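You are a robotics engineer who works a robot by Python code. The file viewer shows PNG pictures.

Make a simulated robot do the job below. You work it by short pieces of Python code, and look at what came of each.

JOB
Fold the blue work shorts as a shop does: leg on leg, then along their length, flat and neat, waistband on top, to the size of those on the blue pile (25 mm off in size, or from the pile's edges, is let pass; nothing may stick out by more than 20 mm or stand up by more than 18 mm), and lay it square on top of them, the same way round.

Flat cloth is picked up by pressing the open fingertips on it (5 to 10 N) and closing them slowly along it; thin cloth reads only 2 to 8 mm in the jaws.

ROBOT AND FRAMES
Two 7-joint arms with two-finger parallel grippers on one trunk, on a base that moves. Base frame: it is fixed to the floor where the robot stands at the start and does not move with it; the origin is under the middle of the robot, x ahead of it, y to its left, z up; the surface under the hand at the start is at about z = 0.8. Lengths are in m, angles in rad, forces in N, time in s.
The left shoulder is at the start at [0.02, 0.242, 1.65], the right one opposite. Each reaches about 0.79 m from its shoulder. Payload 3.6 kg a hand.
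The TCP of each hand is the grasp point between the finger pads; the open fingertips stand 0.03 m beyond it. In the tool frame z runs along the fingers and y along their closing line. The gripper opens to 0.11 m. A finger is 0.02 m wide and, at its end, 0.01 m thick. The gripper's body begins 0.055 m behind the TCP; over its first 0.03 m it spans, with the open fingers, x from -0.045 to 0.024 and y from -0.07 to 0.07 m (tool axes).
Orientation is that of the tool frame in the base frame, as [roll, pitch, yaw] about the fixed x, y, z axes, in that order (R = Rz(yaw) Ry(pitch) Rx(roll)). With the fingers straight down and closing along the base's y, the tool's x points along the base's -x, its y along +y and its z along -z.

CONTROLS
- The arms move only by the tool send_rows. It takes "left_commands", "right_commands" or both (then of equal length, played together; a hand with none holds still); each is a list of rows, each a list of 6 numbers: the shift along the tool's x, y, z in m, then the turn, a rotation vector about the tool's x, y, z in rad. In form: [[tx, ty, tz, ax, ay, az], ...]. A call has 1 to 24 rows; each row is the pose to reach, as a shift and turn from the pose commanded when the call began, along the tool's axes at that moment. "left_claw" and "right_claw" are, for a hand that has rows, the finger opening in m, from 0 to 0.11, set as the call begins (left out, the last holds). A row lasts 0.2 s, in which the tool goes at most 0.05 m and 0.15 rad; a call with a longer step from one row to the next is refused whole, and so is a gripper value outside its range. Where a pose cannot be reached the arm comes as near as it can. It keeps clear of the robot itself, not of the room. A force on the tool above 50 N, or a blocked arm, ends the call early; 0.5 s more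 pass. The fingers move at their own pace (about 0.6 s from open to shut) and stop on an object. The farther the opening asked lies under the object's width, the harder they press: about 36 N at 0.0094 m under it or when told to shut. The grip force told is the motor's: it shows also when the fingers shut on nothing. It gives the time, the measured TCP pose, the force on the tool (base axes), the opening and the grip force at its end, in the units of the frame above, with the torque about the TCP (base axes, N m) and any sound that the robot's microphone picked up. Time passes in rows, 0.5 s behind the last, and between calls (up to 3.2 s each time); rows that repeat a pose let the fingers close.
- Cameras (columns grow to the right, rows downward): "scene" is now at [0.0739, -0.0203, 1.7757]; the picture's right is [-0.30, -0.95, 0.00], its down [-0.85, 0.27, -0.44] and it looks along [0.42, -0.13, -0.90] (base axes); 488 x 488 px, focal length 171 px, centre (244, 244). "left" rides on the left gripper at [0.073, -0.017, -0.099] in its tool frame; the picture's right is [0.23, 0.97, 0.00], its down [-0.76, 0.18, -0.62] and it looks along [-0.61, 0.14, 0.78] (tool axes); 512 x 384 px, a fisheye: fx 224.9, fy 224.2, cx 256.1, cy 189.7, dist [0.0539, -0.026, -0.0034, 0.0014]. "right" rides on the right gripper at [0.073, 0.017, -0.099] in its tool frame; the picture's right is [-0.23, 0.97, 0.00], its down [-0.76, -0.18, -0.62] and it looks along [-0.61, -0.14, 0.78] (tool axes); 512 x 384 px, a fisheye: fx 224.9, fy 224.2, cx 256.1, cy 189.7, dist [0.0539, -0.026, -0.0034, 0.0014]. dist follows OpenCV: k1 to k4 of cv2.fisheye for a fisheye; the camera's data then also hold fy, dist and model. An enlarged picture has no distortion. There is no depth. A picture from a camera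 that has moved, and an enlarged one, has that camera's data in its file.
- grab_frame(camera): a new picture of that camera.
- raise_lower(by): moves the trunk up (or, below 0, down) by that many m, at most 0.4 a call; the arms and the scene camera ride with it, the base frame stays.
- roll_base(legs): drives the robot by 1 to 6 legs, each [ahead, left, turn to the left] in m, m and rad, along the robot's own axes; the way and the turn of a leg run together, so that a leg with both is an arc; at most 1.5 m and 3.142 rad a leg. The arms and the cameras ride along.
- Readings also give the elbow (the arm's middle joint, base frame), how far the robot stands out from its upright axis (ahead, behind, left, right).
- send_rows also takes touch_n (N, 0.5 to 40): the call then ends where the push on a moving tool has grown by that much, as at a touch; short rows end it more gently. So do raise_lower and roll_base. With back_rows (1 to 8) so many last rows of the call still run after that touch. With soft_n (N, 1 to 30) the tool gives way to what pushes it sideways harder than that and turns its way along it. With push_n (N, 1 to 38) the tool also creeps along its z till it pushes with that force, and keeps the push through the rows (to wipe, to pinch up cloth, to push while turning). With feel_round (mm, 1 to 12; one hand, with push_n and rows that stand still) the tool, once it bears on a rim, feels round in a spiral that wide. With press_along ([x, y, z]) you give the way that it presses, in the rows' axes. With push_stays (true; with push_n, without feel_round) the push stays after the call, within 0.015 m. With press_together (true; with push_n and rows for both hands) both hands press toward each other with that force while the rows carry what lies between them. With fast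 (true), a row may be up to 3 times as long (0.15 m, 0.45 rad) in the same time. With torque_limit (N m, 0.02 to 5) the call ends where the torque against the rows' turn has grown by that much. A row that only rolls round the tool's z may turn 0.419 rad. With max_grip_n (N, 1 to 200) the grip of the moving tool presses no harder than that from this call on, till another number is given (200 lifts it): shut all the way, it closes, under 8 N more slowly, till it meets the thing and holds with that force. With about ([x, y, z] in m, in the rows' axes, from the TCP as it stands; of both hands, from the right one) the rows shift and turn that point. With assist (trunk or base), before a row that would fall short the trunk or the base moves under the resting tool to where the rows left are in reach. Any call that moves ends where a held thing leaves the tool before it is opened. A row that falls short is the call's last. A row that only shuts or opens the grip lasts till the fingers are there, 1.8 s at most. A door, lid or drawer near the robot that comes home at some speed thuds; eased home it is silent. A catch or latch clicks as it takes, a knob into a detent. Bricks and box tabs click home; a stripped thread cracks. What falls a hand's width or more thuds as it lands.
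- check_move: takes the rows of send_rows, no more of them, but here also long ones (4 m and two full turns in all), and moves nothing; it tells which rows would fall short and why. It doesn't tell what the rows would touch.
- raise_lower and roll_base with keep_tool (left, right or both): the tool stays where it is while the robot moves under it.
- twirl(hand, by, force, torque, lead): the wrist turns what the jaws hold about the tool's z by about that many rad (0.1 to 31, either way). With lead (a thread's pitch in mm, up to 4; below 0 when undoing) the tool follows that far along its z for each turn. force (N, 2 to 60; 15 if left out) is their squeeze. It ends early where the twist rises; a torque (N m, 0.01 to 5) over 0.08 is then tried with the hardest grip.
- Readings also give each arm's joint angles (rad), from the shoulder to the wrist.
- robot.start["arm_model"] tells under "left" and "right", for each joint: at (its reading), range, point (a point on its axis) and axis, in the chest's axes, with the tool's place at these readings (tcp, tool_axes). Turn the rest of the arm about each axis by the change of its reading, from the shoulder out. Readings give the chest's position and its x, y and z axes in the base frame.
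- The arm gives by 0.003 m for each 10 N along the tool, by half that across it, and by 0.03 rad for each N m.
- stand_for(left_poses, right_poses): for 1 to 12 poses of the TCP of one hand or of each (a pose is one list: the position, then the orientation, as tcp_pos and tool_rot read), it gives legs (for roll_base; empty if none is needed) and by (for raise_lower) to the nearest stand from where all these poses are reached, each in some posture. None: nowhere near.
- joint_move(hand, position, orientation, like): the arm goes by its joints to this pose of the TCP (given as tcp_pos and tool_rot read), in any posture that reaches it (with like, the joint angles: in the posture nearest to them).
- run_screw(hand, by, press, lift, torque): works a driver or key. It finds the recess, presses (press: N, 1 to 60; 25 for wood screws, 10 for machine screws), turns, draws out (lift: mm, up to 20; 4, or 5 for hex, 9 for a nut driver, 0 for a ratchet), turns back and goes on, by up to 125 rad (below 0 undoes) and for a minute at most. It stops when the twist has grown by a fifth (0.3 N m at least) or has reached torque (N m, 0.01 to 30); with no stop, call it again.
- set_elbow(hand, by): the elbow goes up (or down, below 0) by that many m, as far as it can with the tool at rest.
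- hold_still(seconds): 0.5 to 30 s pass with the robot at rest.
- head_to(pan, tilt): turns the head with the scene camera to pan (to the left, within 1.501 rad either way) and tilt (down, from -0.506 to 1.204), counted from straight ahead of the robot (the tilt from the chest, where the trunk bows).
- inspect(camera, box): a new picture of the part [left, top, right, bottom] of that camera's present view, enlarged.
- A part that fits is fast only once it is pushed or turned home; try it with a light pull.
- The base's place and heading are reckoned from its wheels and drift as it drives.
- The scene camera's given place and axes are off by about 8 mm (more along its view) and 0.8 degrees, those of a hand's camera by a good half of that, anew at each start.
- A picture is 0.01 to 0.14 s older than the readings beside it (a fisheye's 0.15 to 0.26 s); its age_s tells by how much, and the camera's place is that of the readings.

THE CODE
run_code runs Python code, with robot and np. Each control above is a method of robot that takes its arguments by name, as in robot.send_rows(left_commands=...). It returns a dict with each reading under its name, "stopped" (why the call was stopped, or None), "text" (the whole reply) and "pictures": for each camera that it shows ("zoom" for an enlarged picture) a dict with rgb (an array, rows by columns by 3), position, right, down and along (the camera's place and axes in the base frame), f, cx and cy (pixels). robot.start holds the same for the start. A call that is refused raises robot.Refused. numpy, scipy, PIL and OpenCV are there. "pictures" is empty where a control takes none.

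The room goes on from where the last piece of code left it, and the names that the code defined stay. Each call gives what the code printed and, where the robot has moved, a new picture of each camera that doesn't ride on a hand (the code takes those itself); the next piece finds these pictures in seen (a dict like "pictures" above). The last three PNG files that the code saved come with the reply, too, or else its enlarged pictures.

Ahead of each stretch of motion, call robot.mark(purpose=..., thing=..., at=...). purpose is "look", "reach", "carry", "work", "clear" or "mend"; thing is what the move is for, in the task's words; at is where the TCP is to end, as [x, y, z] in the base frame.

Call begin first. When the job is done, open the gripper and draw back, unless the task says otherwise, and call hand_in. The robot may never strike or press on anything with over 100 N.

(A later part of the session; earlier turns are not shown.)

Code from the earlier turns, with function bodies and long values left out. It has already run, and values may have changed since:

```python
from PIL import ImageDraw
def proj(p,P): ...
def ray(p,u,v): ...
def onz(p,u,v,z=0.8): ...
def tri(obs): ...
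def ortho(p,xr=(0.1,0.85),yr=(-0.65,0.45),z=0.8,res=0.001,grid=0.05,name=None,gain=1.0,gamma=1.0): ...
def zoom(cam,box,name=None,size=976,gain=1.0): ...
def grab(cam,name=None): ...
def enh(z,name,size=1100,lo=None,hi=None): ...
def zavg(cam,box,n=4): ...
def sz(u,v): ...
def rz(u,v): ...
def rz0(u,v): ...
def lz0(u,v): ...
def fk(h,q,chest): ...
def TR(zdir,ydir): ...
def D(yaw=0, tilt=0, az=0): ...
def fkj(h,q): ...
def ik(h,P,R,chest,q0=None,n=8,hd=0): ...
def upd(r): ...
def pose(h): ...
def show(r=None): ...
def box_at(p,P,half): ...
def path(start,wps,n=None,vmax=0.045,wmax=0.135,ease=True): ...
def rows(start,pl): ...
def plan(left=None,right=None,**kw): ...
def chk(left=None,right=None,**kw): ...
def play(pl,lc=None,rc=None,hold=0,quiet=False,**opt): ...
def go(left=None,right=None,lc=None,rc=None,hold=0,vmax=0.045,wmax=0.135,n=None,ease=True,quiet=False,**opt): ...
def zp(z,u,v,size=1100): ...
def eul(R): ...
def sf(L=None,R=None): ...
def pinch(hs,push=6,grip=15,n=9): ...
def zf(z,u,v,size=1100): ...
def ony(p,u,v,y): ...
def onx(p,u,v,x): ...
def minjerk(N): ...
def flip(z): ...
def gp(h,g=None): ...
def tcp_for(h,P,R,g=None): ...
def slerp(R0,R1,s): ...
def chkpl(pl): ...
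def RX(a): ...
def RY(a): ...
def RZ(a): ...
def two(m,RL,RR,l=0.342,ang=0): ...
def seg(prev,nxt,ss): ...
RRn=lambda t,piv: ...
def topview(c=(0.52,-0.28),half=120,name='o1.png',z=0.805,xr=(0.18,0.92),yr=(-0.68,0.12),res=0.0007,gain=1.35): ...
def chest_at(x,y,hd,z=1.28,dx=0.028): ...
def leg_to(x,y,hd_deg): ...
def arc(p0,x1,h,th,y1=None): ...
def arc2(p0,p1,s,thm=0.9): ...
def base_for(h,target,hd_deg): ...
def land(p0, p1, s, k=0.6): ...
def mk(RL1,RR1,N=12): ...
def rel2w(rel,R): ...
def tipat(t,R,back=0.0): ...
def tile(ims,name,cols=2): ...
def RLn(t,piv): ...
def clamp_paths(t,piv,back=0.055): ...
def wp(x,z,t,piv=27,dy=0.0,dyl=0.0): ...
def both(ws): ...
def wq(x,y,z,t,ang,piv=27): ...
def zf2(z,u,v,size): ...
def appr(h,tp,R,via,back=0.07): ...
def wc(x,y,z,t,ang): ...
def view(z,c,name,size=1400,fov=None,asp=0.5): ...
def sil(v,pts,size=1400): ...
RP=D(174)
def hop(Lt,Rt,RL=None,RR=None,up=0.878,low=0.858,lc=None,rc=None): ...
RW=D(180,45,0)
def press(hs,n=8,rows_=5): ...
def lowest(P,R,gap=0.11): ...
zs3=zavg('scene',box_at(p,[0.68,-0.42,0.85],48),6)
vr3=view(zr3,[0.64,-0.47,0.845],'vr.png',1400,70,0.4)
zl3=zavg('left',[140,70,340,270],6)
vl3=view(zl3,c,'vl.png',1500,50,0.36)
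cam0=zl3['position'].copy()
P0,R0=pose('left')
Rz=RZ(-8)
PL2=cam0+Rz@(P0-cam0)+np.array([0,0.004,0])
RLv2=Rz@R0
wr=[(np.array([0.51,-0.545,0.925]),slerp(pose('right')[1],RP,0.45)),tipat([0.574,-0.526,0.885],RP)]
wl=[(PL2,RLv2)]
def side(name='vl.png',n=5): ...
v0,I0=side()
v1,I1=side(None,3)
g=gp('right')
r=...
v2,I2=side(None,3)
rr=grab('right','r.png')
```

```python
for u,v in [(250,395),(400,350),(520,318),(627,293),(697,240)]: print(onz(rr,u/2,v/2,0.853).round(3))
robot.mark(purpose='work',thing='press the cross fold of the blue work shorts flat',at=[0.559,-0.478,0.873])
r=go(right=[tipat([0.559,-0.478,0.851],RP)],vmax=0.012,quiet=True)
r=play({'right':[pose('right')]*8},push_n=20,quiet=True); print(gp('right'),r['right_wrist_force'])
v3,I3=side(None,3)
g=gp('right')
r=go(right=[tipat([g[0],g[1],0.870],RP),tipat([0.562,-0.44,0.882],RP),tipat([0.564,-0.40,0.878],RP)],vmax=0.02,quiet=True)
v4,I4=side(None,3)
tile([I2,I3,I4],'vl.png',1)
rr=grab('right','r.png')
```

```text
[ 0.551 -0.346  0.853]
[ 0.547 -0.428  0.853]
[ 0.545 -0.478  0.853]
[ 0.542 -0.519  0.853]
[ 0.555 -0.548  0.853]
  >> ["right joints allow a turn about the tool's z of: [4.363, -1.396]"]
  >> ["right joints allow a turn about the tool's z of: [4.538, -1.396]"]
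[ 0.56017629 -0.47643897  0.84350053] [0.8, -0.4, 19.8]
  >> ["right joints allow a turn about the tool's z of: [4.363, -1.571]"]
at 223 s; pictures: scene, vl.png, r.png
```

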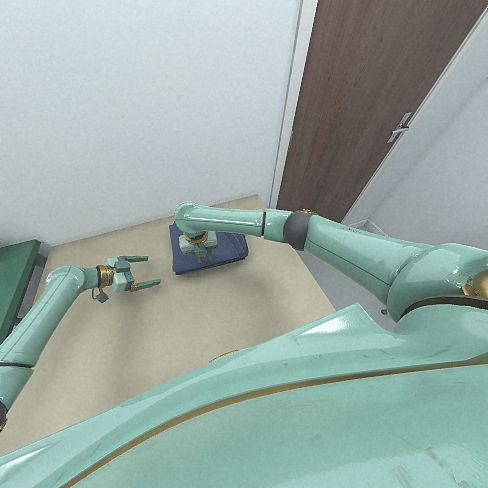

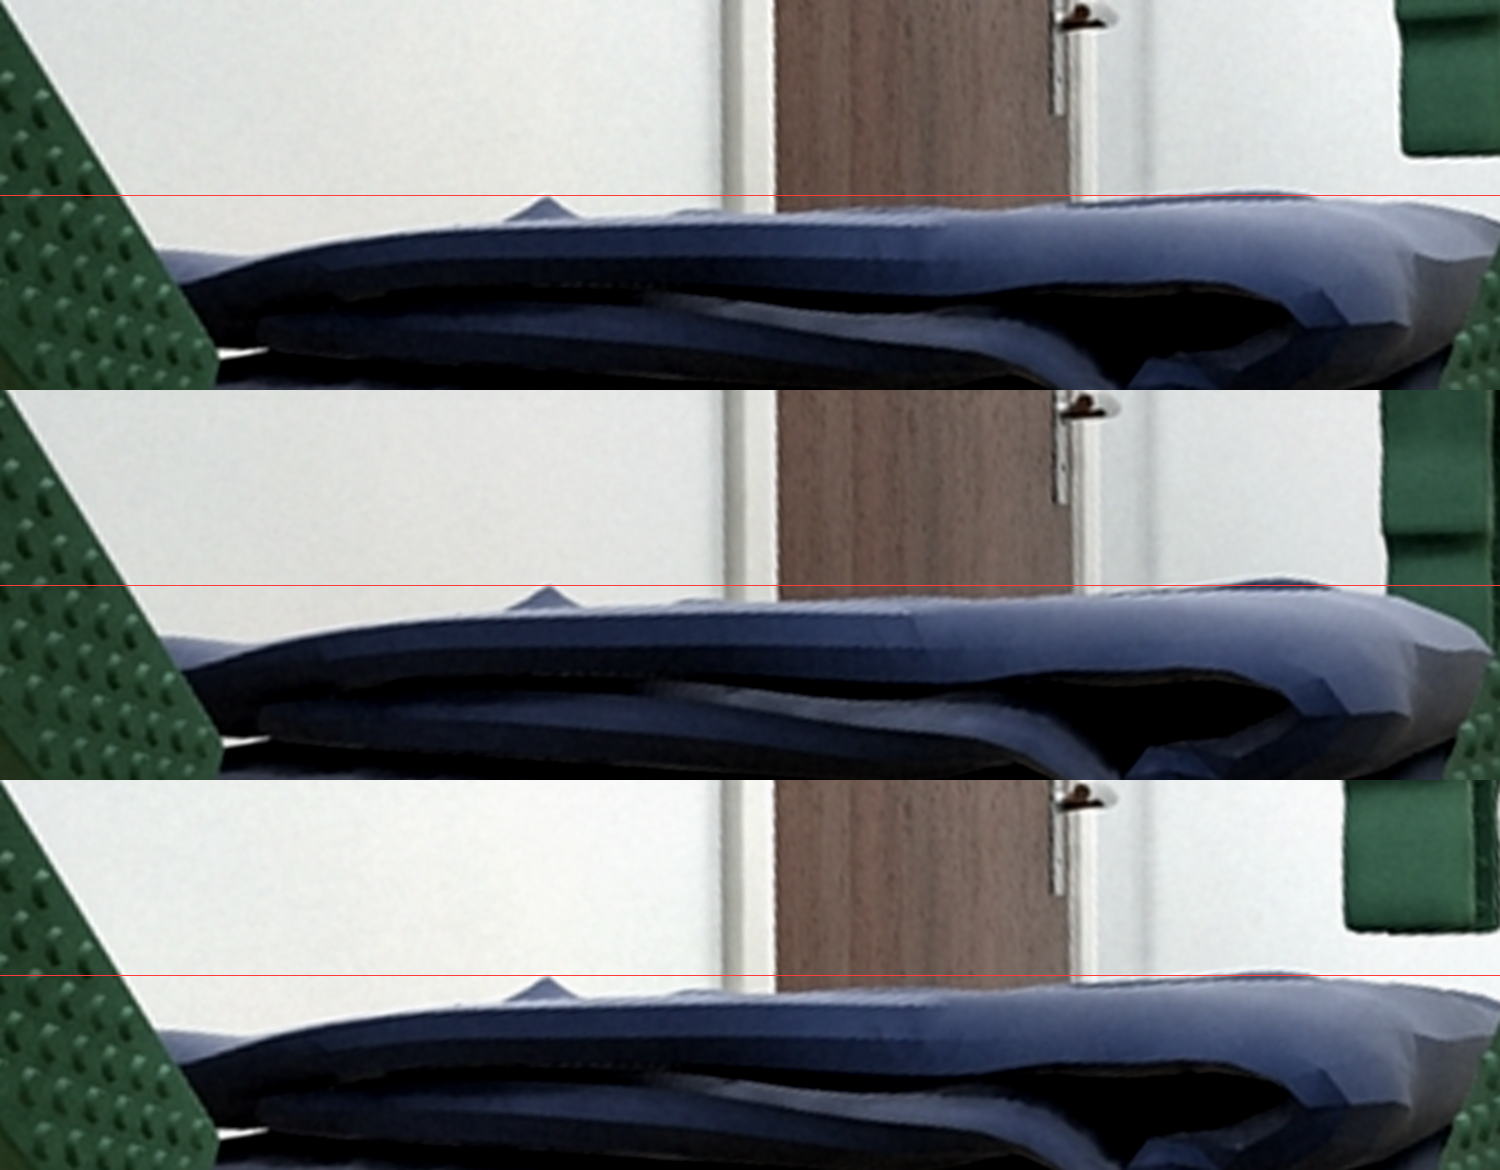

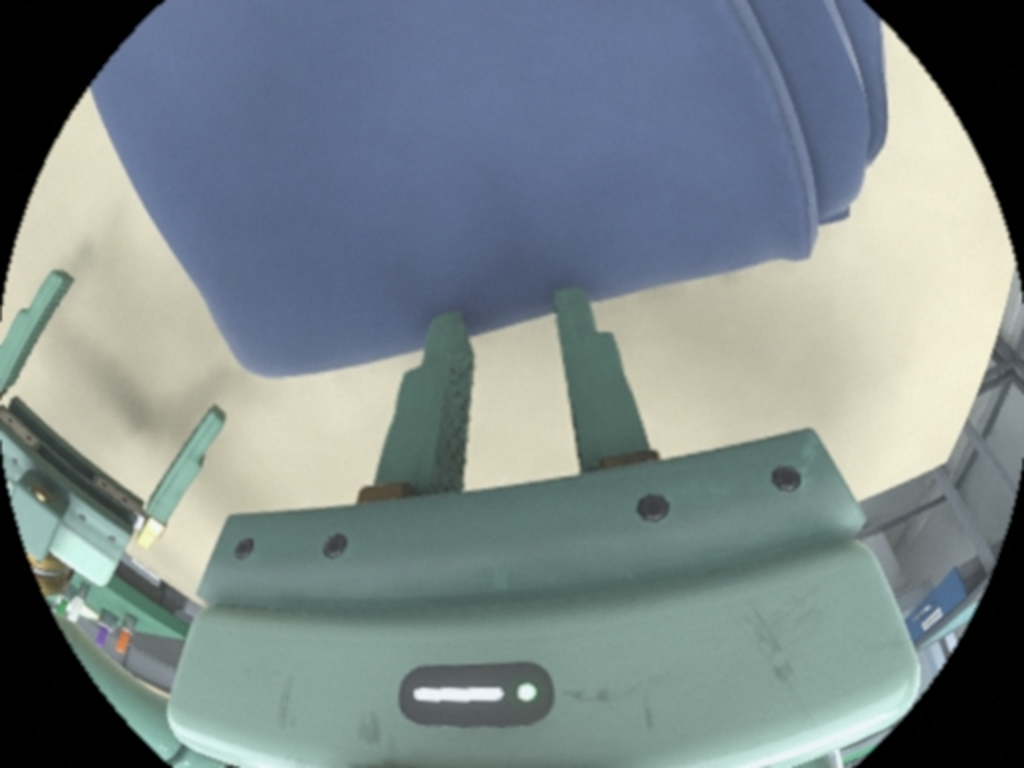

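```python
robot.mark(purpose='work',thing='press the crest of the cross fold flat',at=[0.590,-0.318,0.873])
wr=[tipat([0.582,-0.34,0.880],RP),tipat([0.590,-0.319,0.870],RP),tipat([0.590,-0.318,0.851],RP)]
chk(right=wr,vmax=0.02)
r=go(right=wr,vmax=0.02,quiet=True)
r=play({'right':[pose('right')]*8},push_n=18,quiet=True); print(gp('right'),r['right_wrist_force'])
v5,I5=side(None,3)
g=gp('right')
r=go(right=[tipat([g[0],g[1],0.868],RP),tipat([0.588,-0.36,0.880],RP),tipat([0.585,-0.41,0.876],RP)],vmax=0.02,quiet=True)
v6,I6=side(None,3)
tile([I4,I5,I6],'vl.png',1)
rr=grab('right','r.png')
```

```text
7 rows: every row is in reach
  >> ["right joints allow a turn about the tool's z of: [4.712, -1.396]"]
  >> ["right joints allow a turn about the tool's z of: [4.712, -1.222]"]
[ 0.59081445 -0.31705986  0.84890028] [0.0, -1.0, 16.1]
  >> ["right joints allow a turn about the tool's z of: [4.363, -1.396]"]
at 229 s; pictures: scene, vl.png, r.png
```

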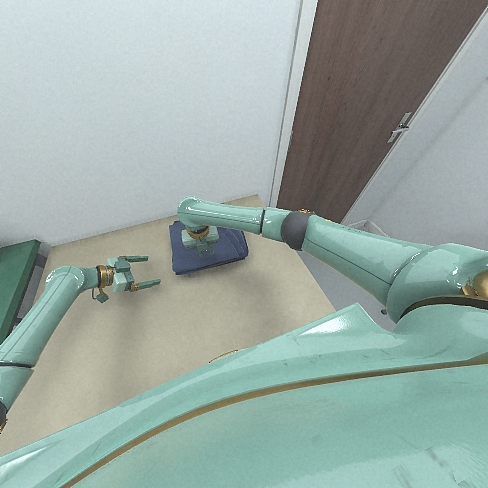

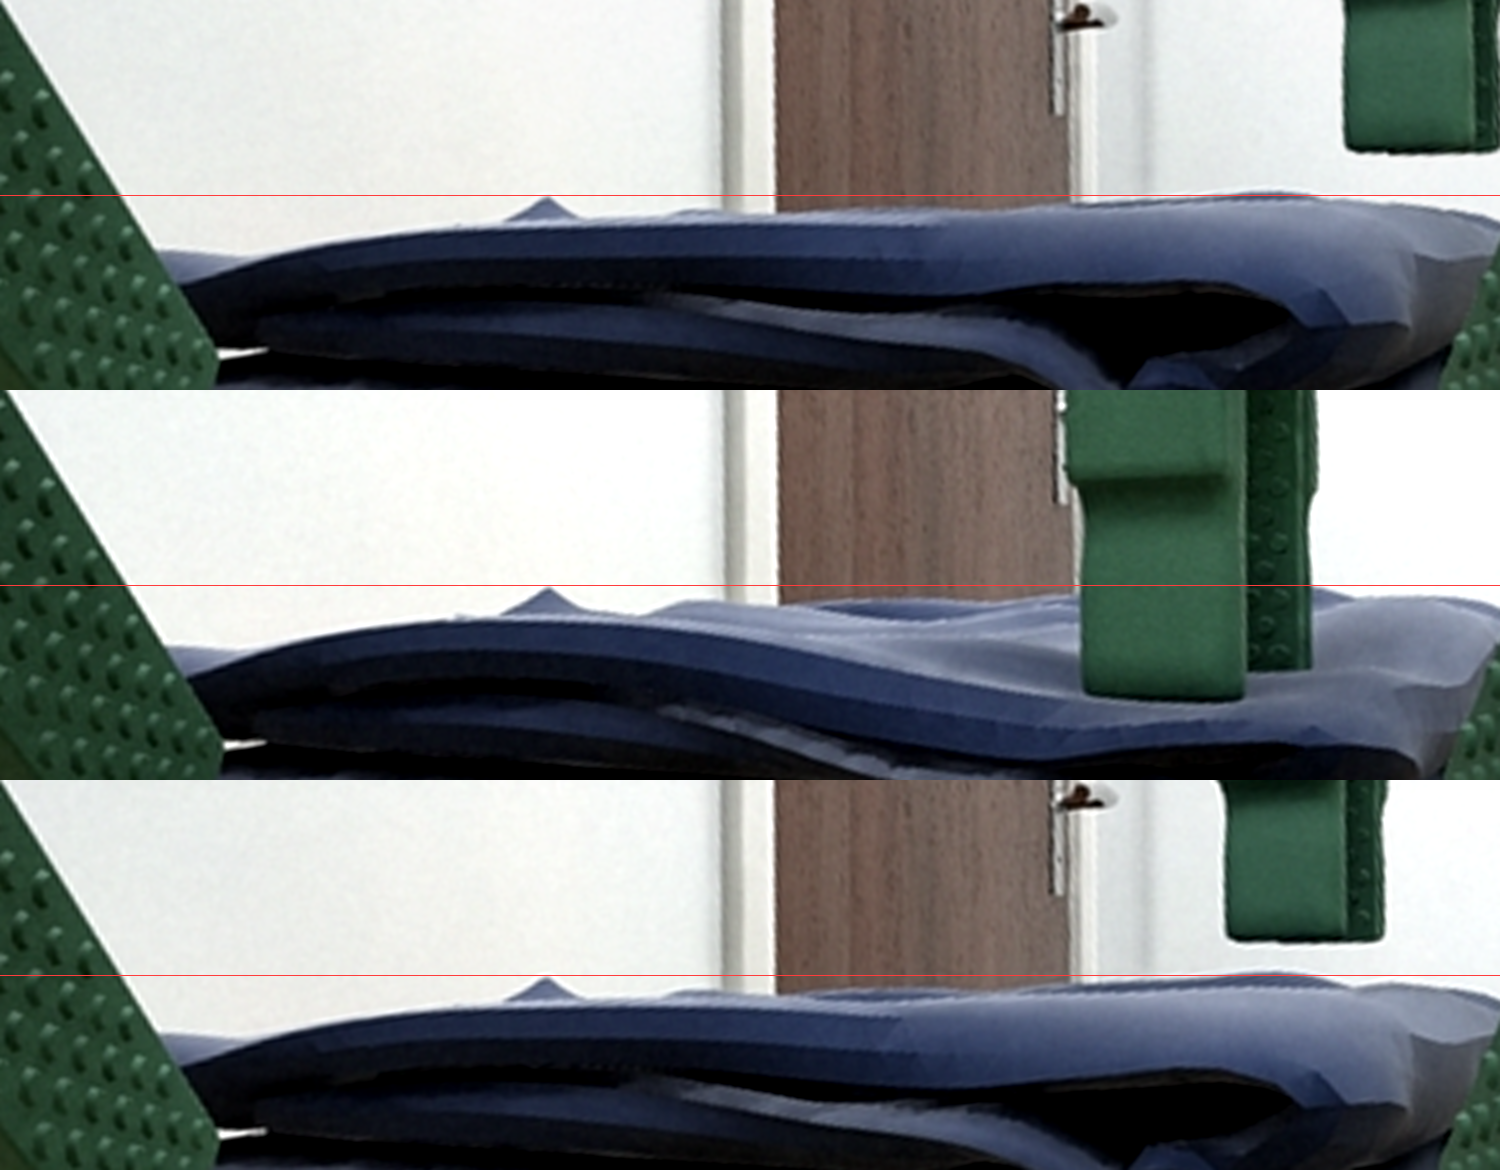

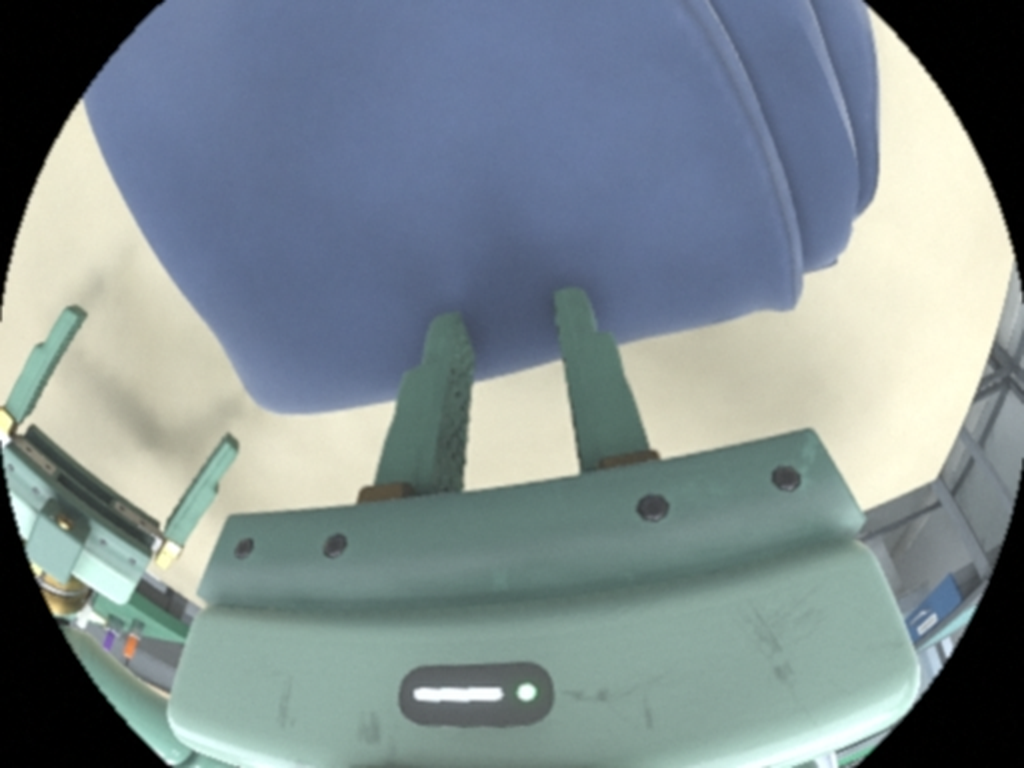

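```python
robot.mark(purpose='work',thing='press the arch of the hip edge flat',at=[0.600,-0.524,0.873])
RH2=D(174,0,0)
wr=[tipat([0.596,-0.49,0.879],RP),tipat([0.600,-0.523,0.870],RP),tipat([0.600,-0.524,0.851],RP)]
r=go(right=wr,vmax=0.022,quiet=True)
r=play({'right':[pose('right')]*8},push_n=18,quiet=True); print(gp('right'),r['right_wrist_force'])
v7,I7=side(None,3)
g=gp('right')
robot.mark(purpose='reach',thing='raised tip of the waistband',at=[0.776,-0.464,0.905])
r=go(right=[tipat([g[0],g[1],0.870],RP),tipat([0.64,-0.515,0.89],slerp(RP,RW,0.3)),tipat([0.74,-0.478,0.895],slerp(RP,RW,0.8)),tipat([0.794,-0.464,0.884],RW)],vmax=0.035,quiet=True)
v8,I8=side(None,3)
tile([I6,I7,I8],'vl.png',1)
rr=grab('right','r.png')
```

```text
>> ["right joints allow a turn about the tool's z of: [4.538, -1.222]"]
  >> ["right joints allow a turn about the tool's z of: [4.712, -1.222]"]
[ 0.6000113  -0.52439281  0.84220019] [-0.4, -2.7, 13.0]
  >> ["right joints allow a turn about the tool's z of: [5.061, -1.396]"]
at 235 s; pictures: scene, vl.png, r.png
```

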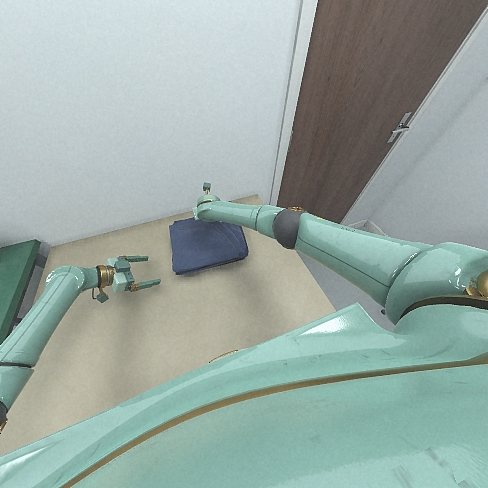

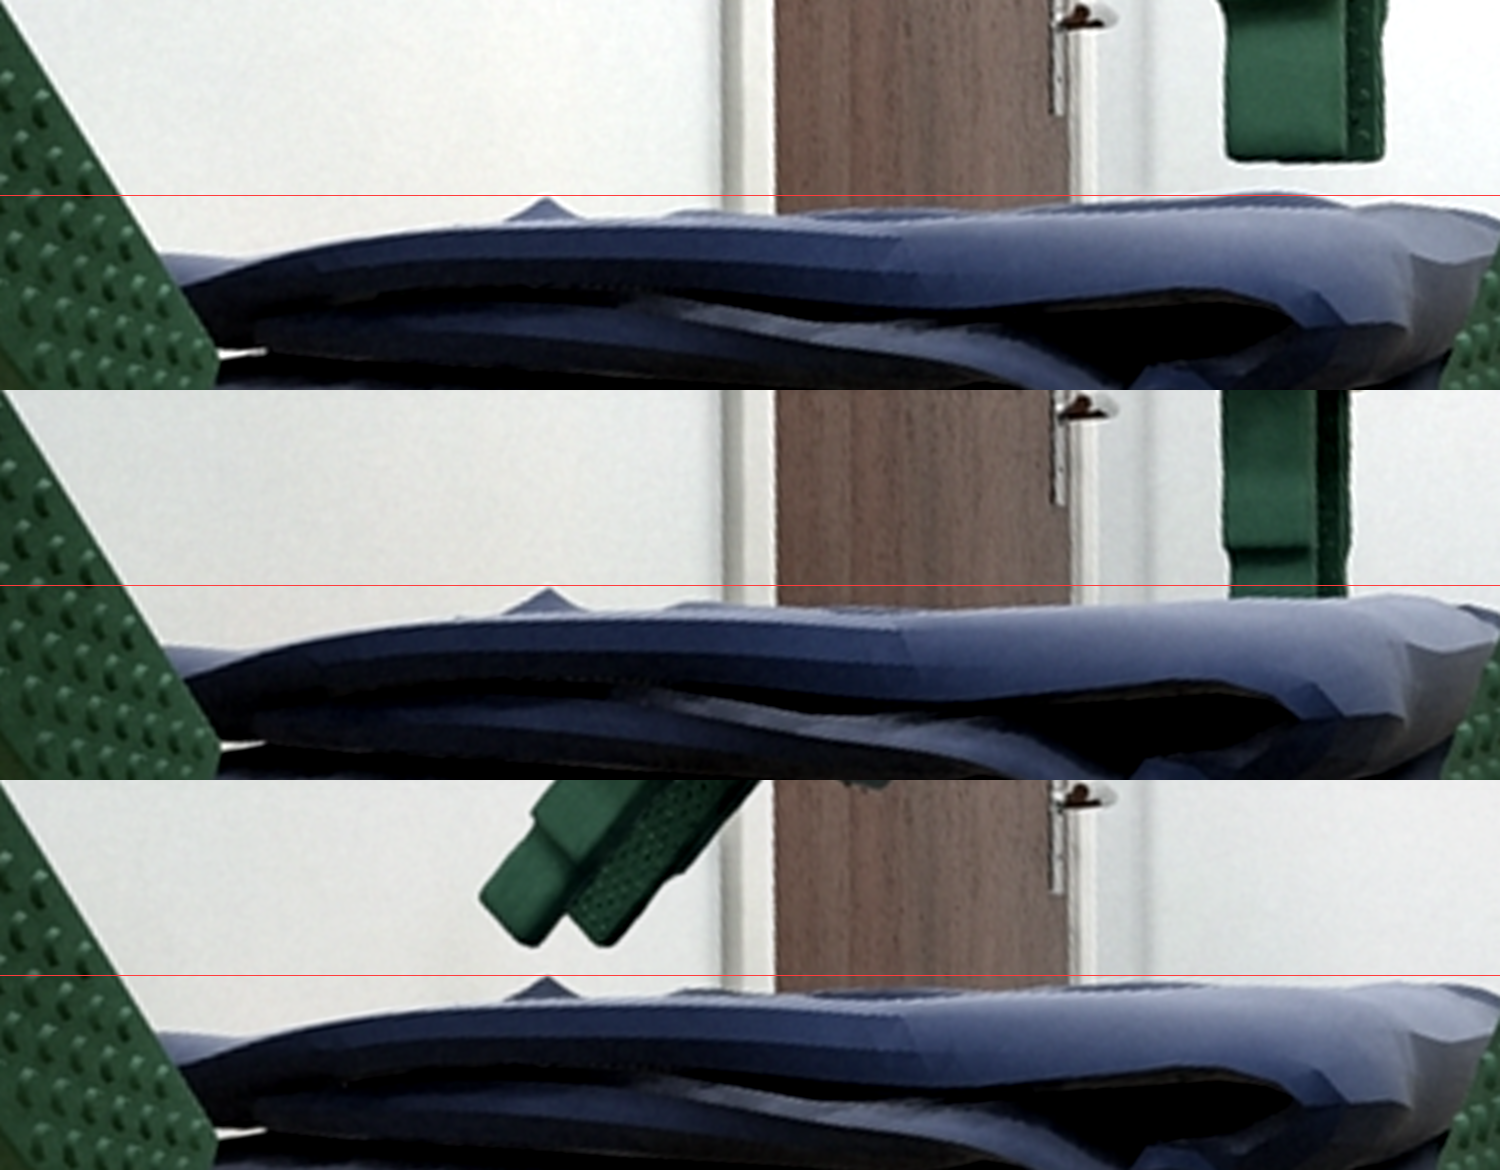

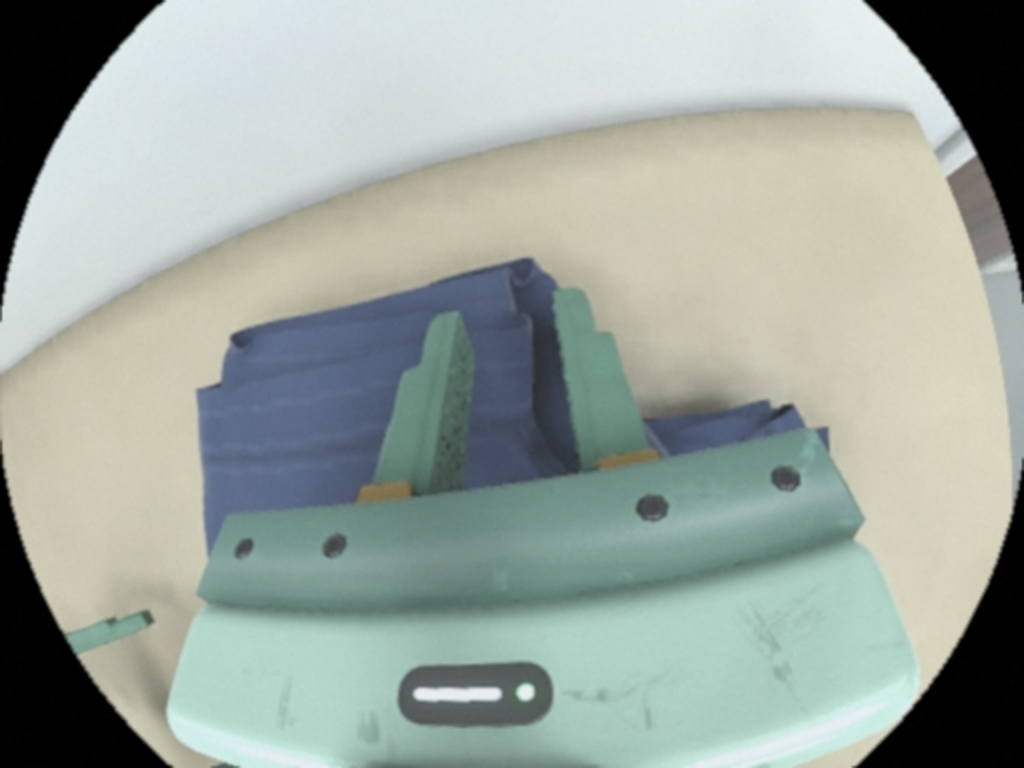

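```python
print(tri([(rr,529/2,318/2),(v8,548,197)]))
robot.mark(purpose='work',thing='press the tip of the waistband flat',at=[0.777,-0.464,0.868])
g=gp('right')
pl={'right':[tipat([0.795,-0.464,0.884],RW),tipat([0.797,-0.464,0.882],RW),tipat([0.798,-0.464,0.878],RW),tipat([0.798,-0.464,0.870],RW),tipat([0.798,-0.464,0.861],RW),tipat([0.798,-0.464,0.855],RW)]}
r=play(pl,rc=0.0,quiet=True); print(r['right_finger_gap'],r['right_wrist_force'])
r=press(['right'],14,8)
v9,I9=side(None,3)
rr=grab('right','r.png')
g=gp('right')
r=go(right=[tipat([g[0],g[1],0.875],RW),tipat([g[0]-0.01,g[1],0.895],RW)],vmax=0.02,quiet=True)
v10,I10=side(None,3)
tile([I8,I9,I10],'vl.png',1)
rr=grab('right','r2.png')
```

```text
(array([ 0.79233985, -0.47041359,  0.86302974]), [0.004, 0.004])
  >> ["right joints allow a turn about the tool's z of: [5.76, -1.222]"]
0.0 [0.7, -0.3, 0.4]
  >> ["right joints allow a turn about the tool's z of: [5.585, -1.222]"]
right [ 0.7982 -0.4635  0.8482] [-2.0, -2.5, 14.4]
  >> ["right joints allow a turn about the tool's z of: [4.363, -1.396]"]
at 239 s; pictures: scene, r.png, vl.png, r2.png
```

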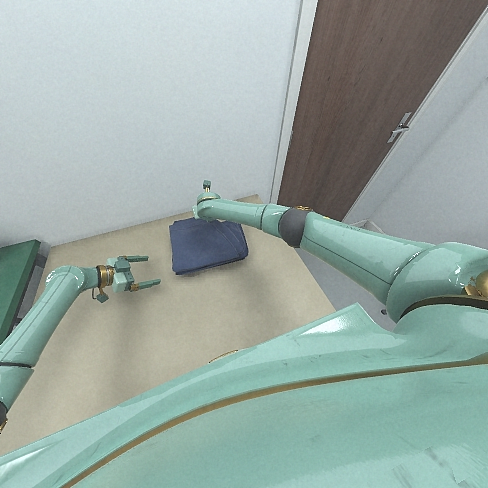

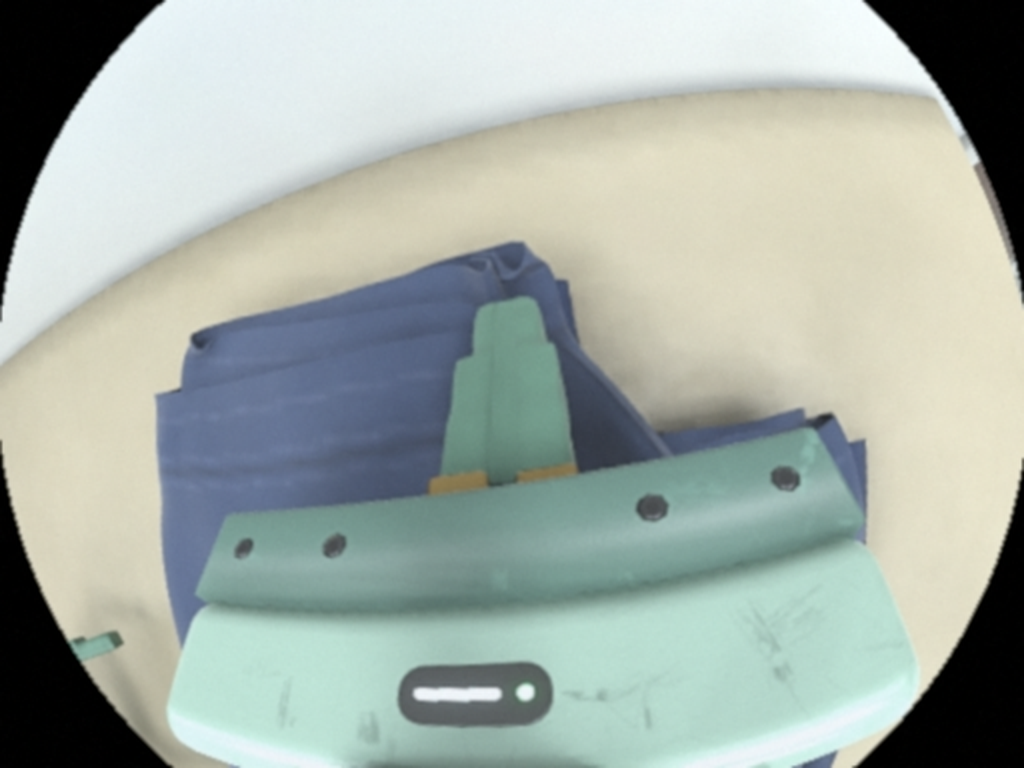

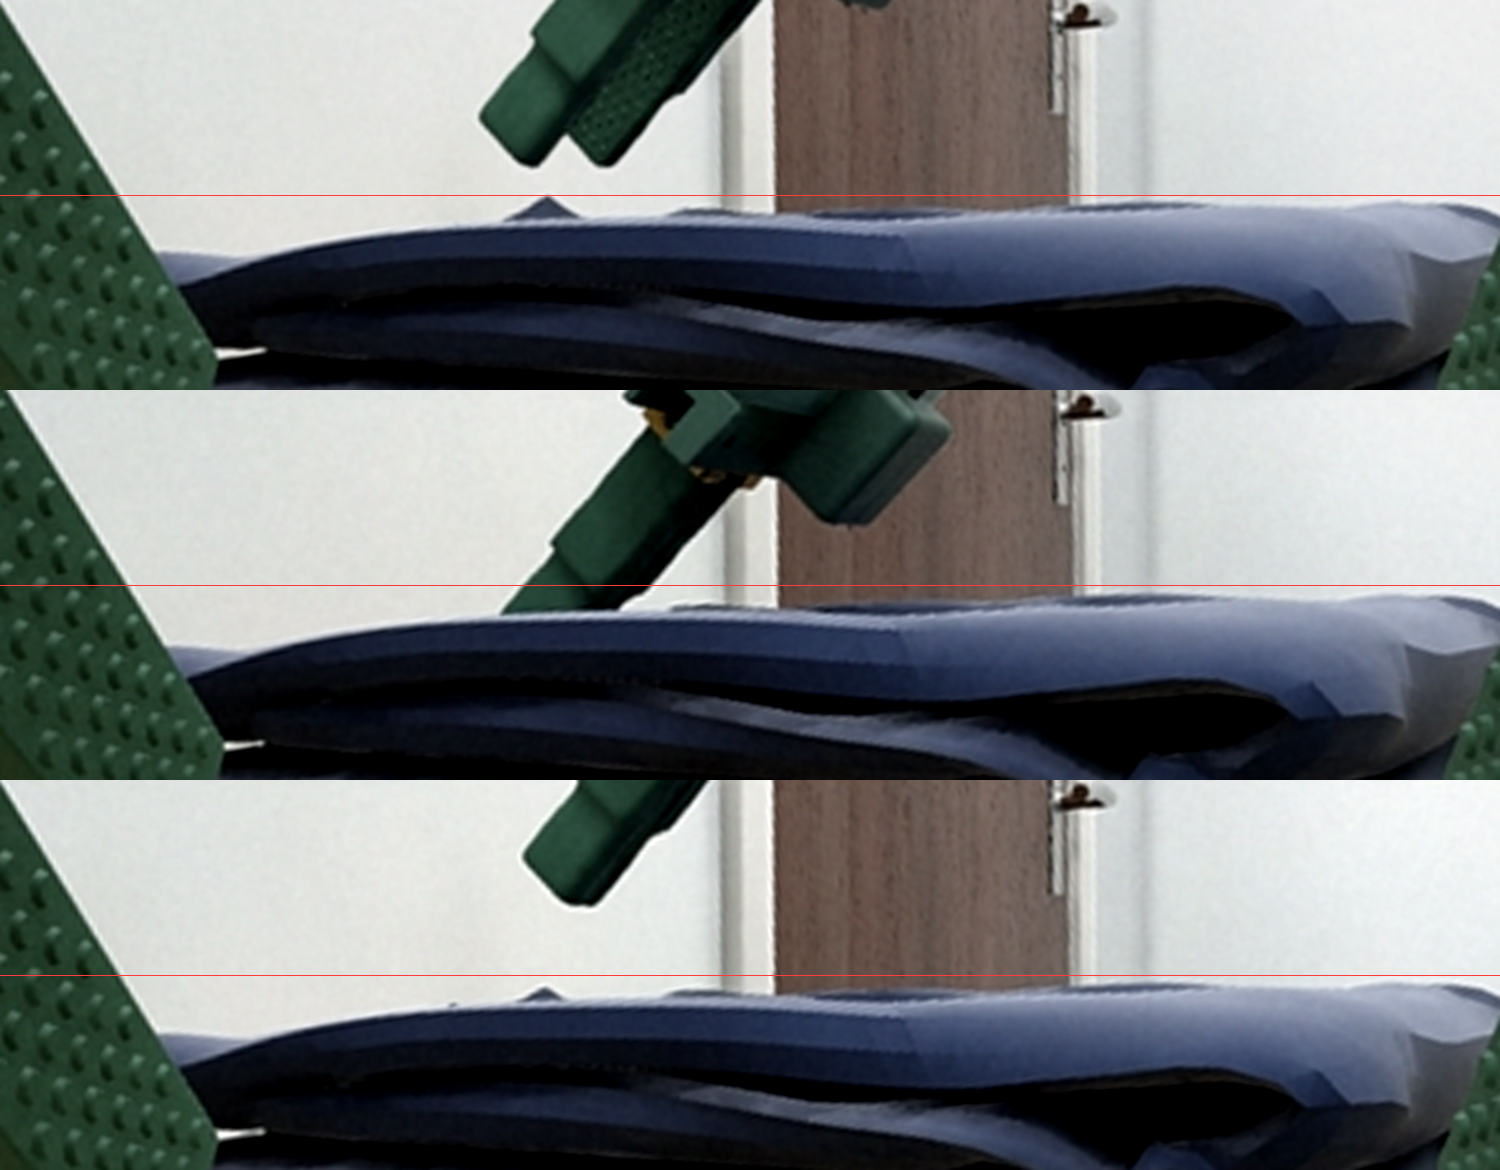

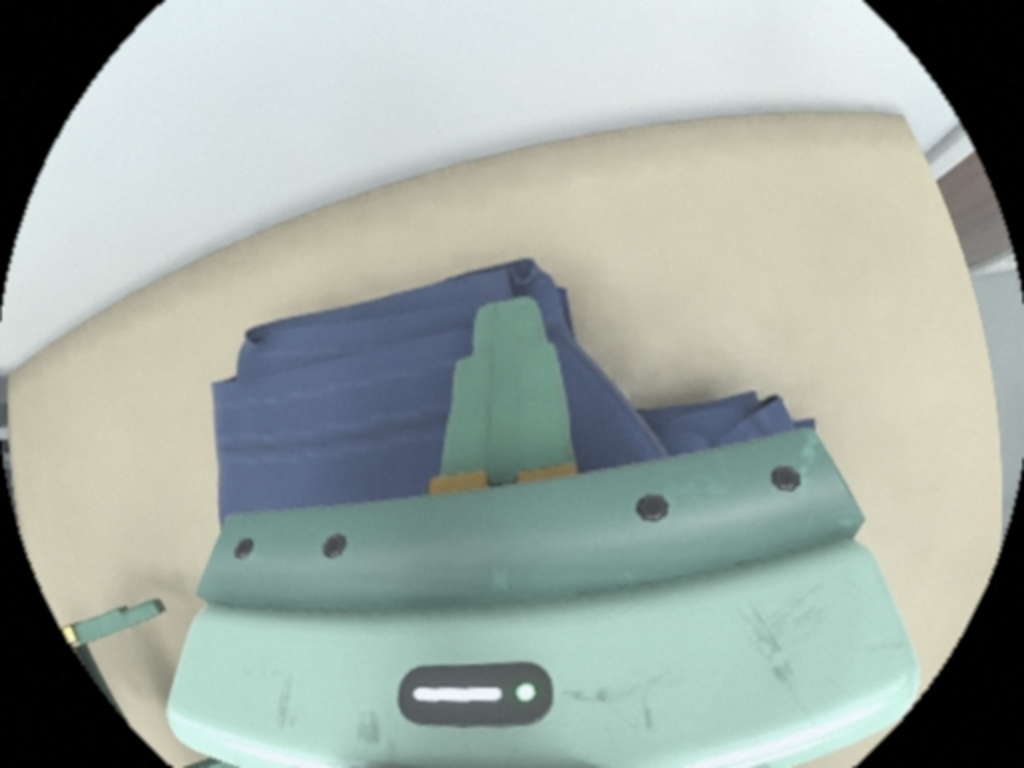

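```python
wl=[(np.array([0.56,-0.17,0.91]),RLv2),(np.array([0.46,-0.15,0.98]),RLv2)]
wr=[(np.array([0.68,-0.51,0.96]),RW),(np.array([0.47,-0.62,1.0]),D(165,40,10))]
chk(left=wl,right=wr)
robot.mark(purpose='clear',thing='blue work shorts on the pile',at=[0.47,-0.62,1.0])
r=go(left=wl,right=wr,rc=0.09)
p=grab('scene')
zs4=zavg('scene',box_at(p,[0.68,-0.42,0.85],48),6); enh(zs4,'zs.png',1100)
ortho(zs4,(0.50,0.87),(-0.64,-0.22),0.853,0.0004,0.02,name='o1.png',gain=1.5)
zr4=zavg('right',[60,40,380,280],4); enh(zr4,'zr.png',1100)
```

```text
9 rows: every row is in reach
  >> ["left joints allow a turn about the tool's z of: [2.443, -3.84]", "right joints allow a turn about the tool's z of: [5.236, -2.094]"]
stopped: None
left [ 0.4602 -0.1495  0.9802] z [ 0.22 -0.73 -0.64] y [0.96 0.29 0.  ] F [-0.8, 0.8, -2.5] gap 0.1099 grip 0.0 q [ 0.03  1.17 -0.33  2.1   1.97 -0.97 -0.69] el [0.17 0.14 1.15]
right [ 0.47   -0.6198  1.    ] z [ 0.64  0.11 -0.76] y [-0.16 -0.95 -0.27] F [0.5, 0.2, 0.1] gap 0.0899 grip 0.1 q [ 0.63  1.14 -1.07  2.48  0.8  -1.49 -1.14] el [ 0.23 -0.9   1.15]
t 241.6 base [0.0942, -0.3909, -0.019] chest [0.1221, -0.3868, 1.2786] [0.9968, -0.0159, -0.078]
at 242 s; pictures: scene, zs.png, o1.png, zr.png
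```

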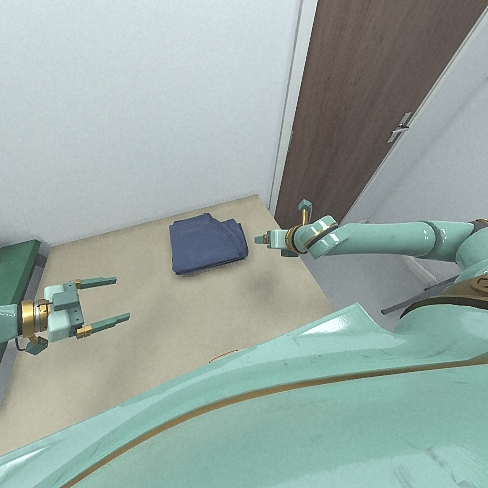

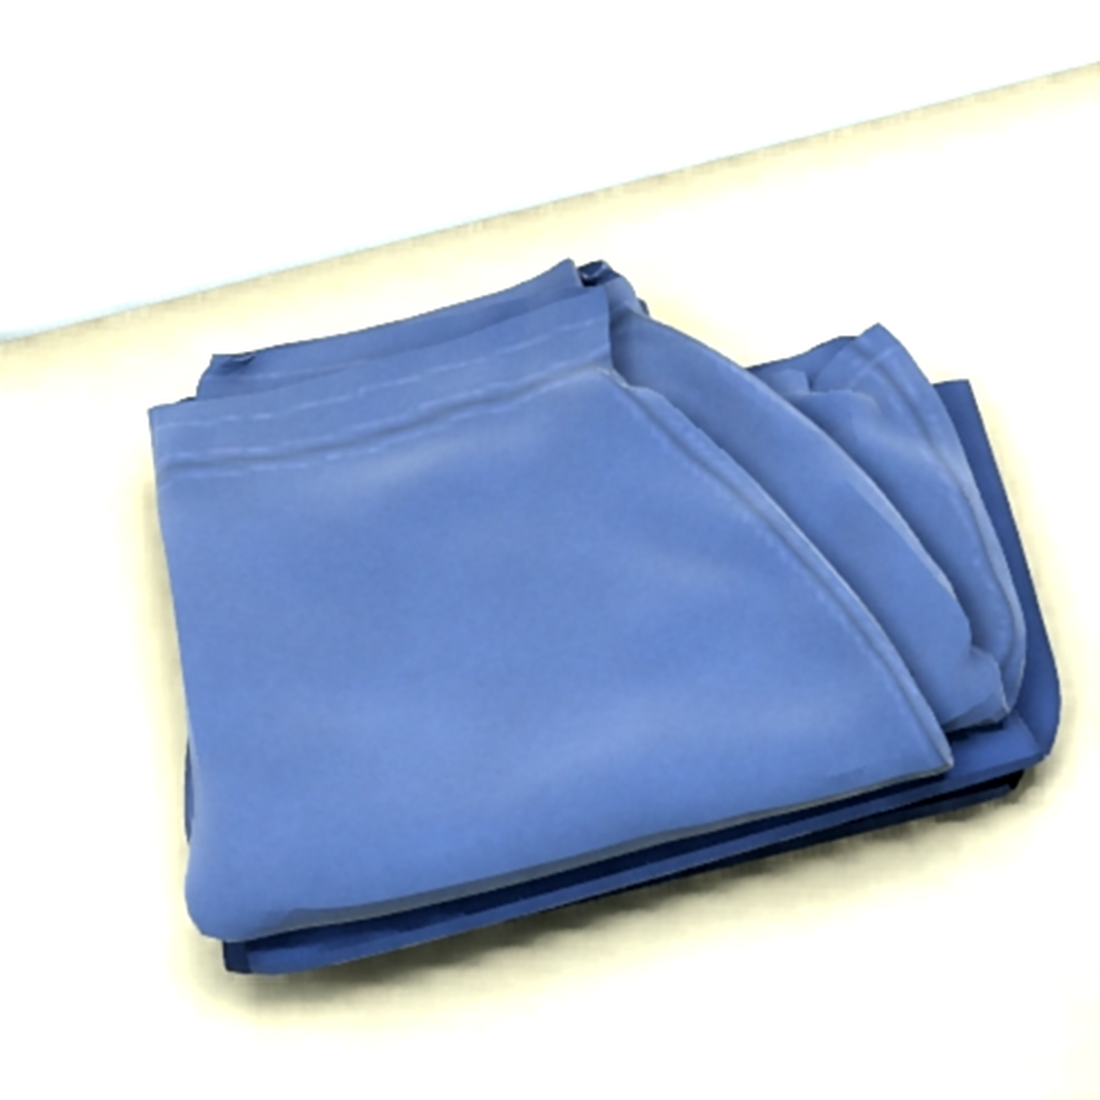

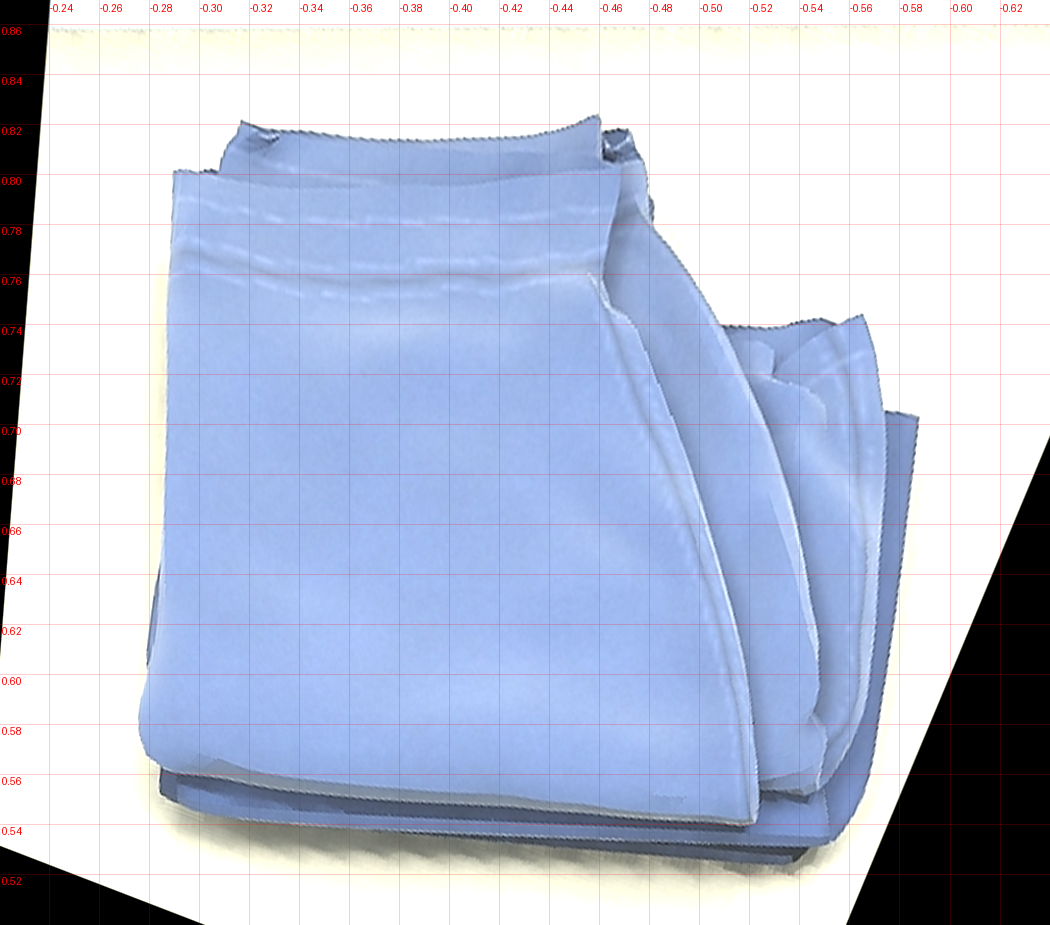

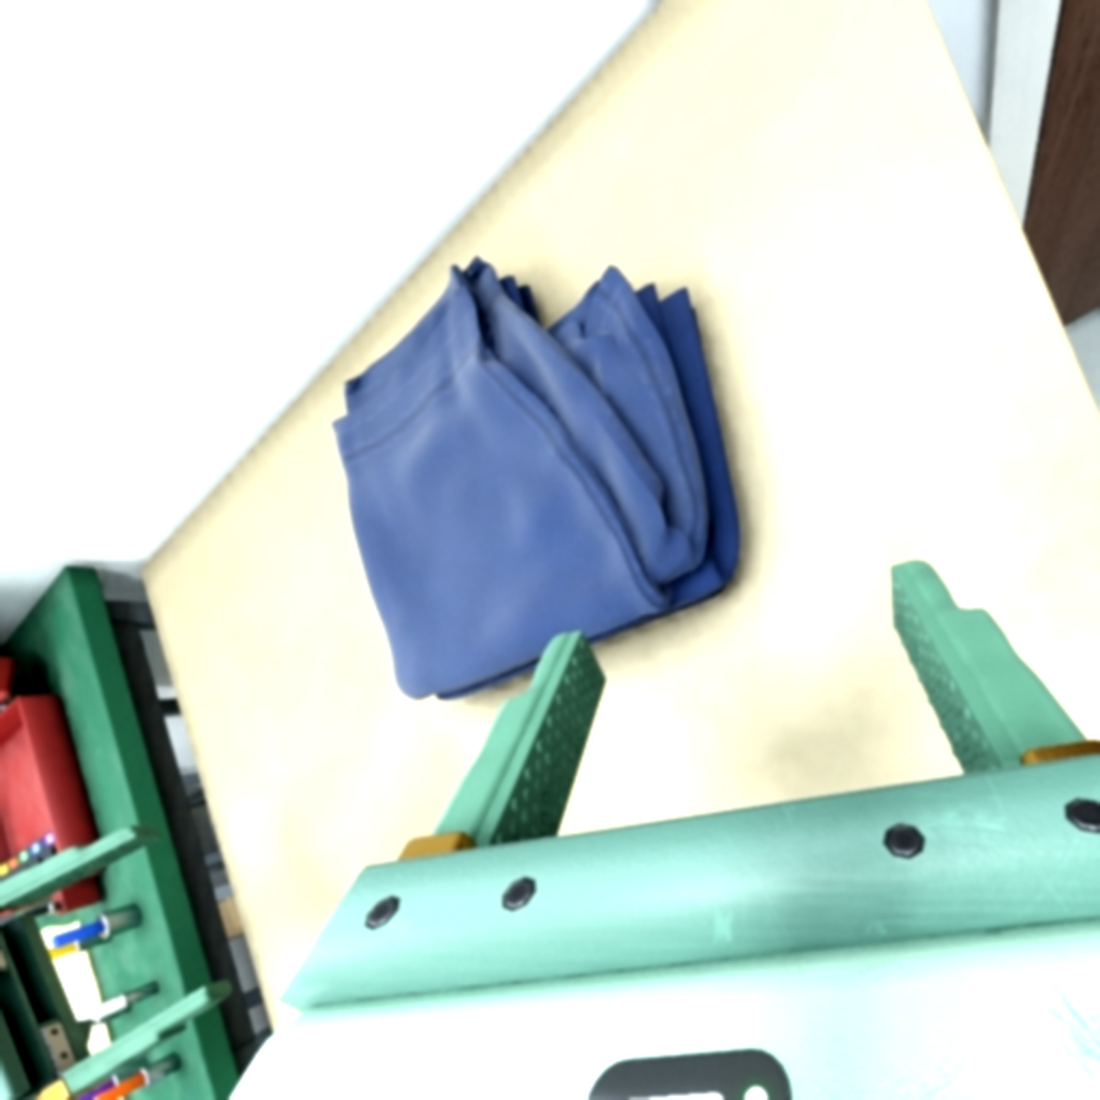

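Request:
hand_in()

```text
Handed in.
```

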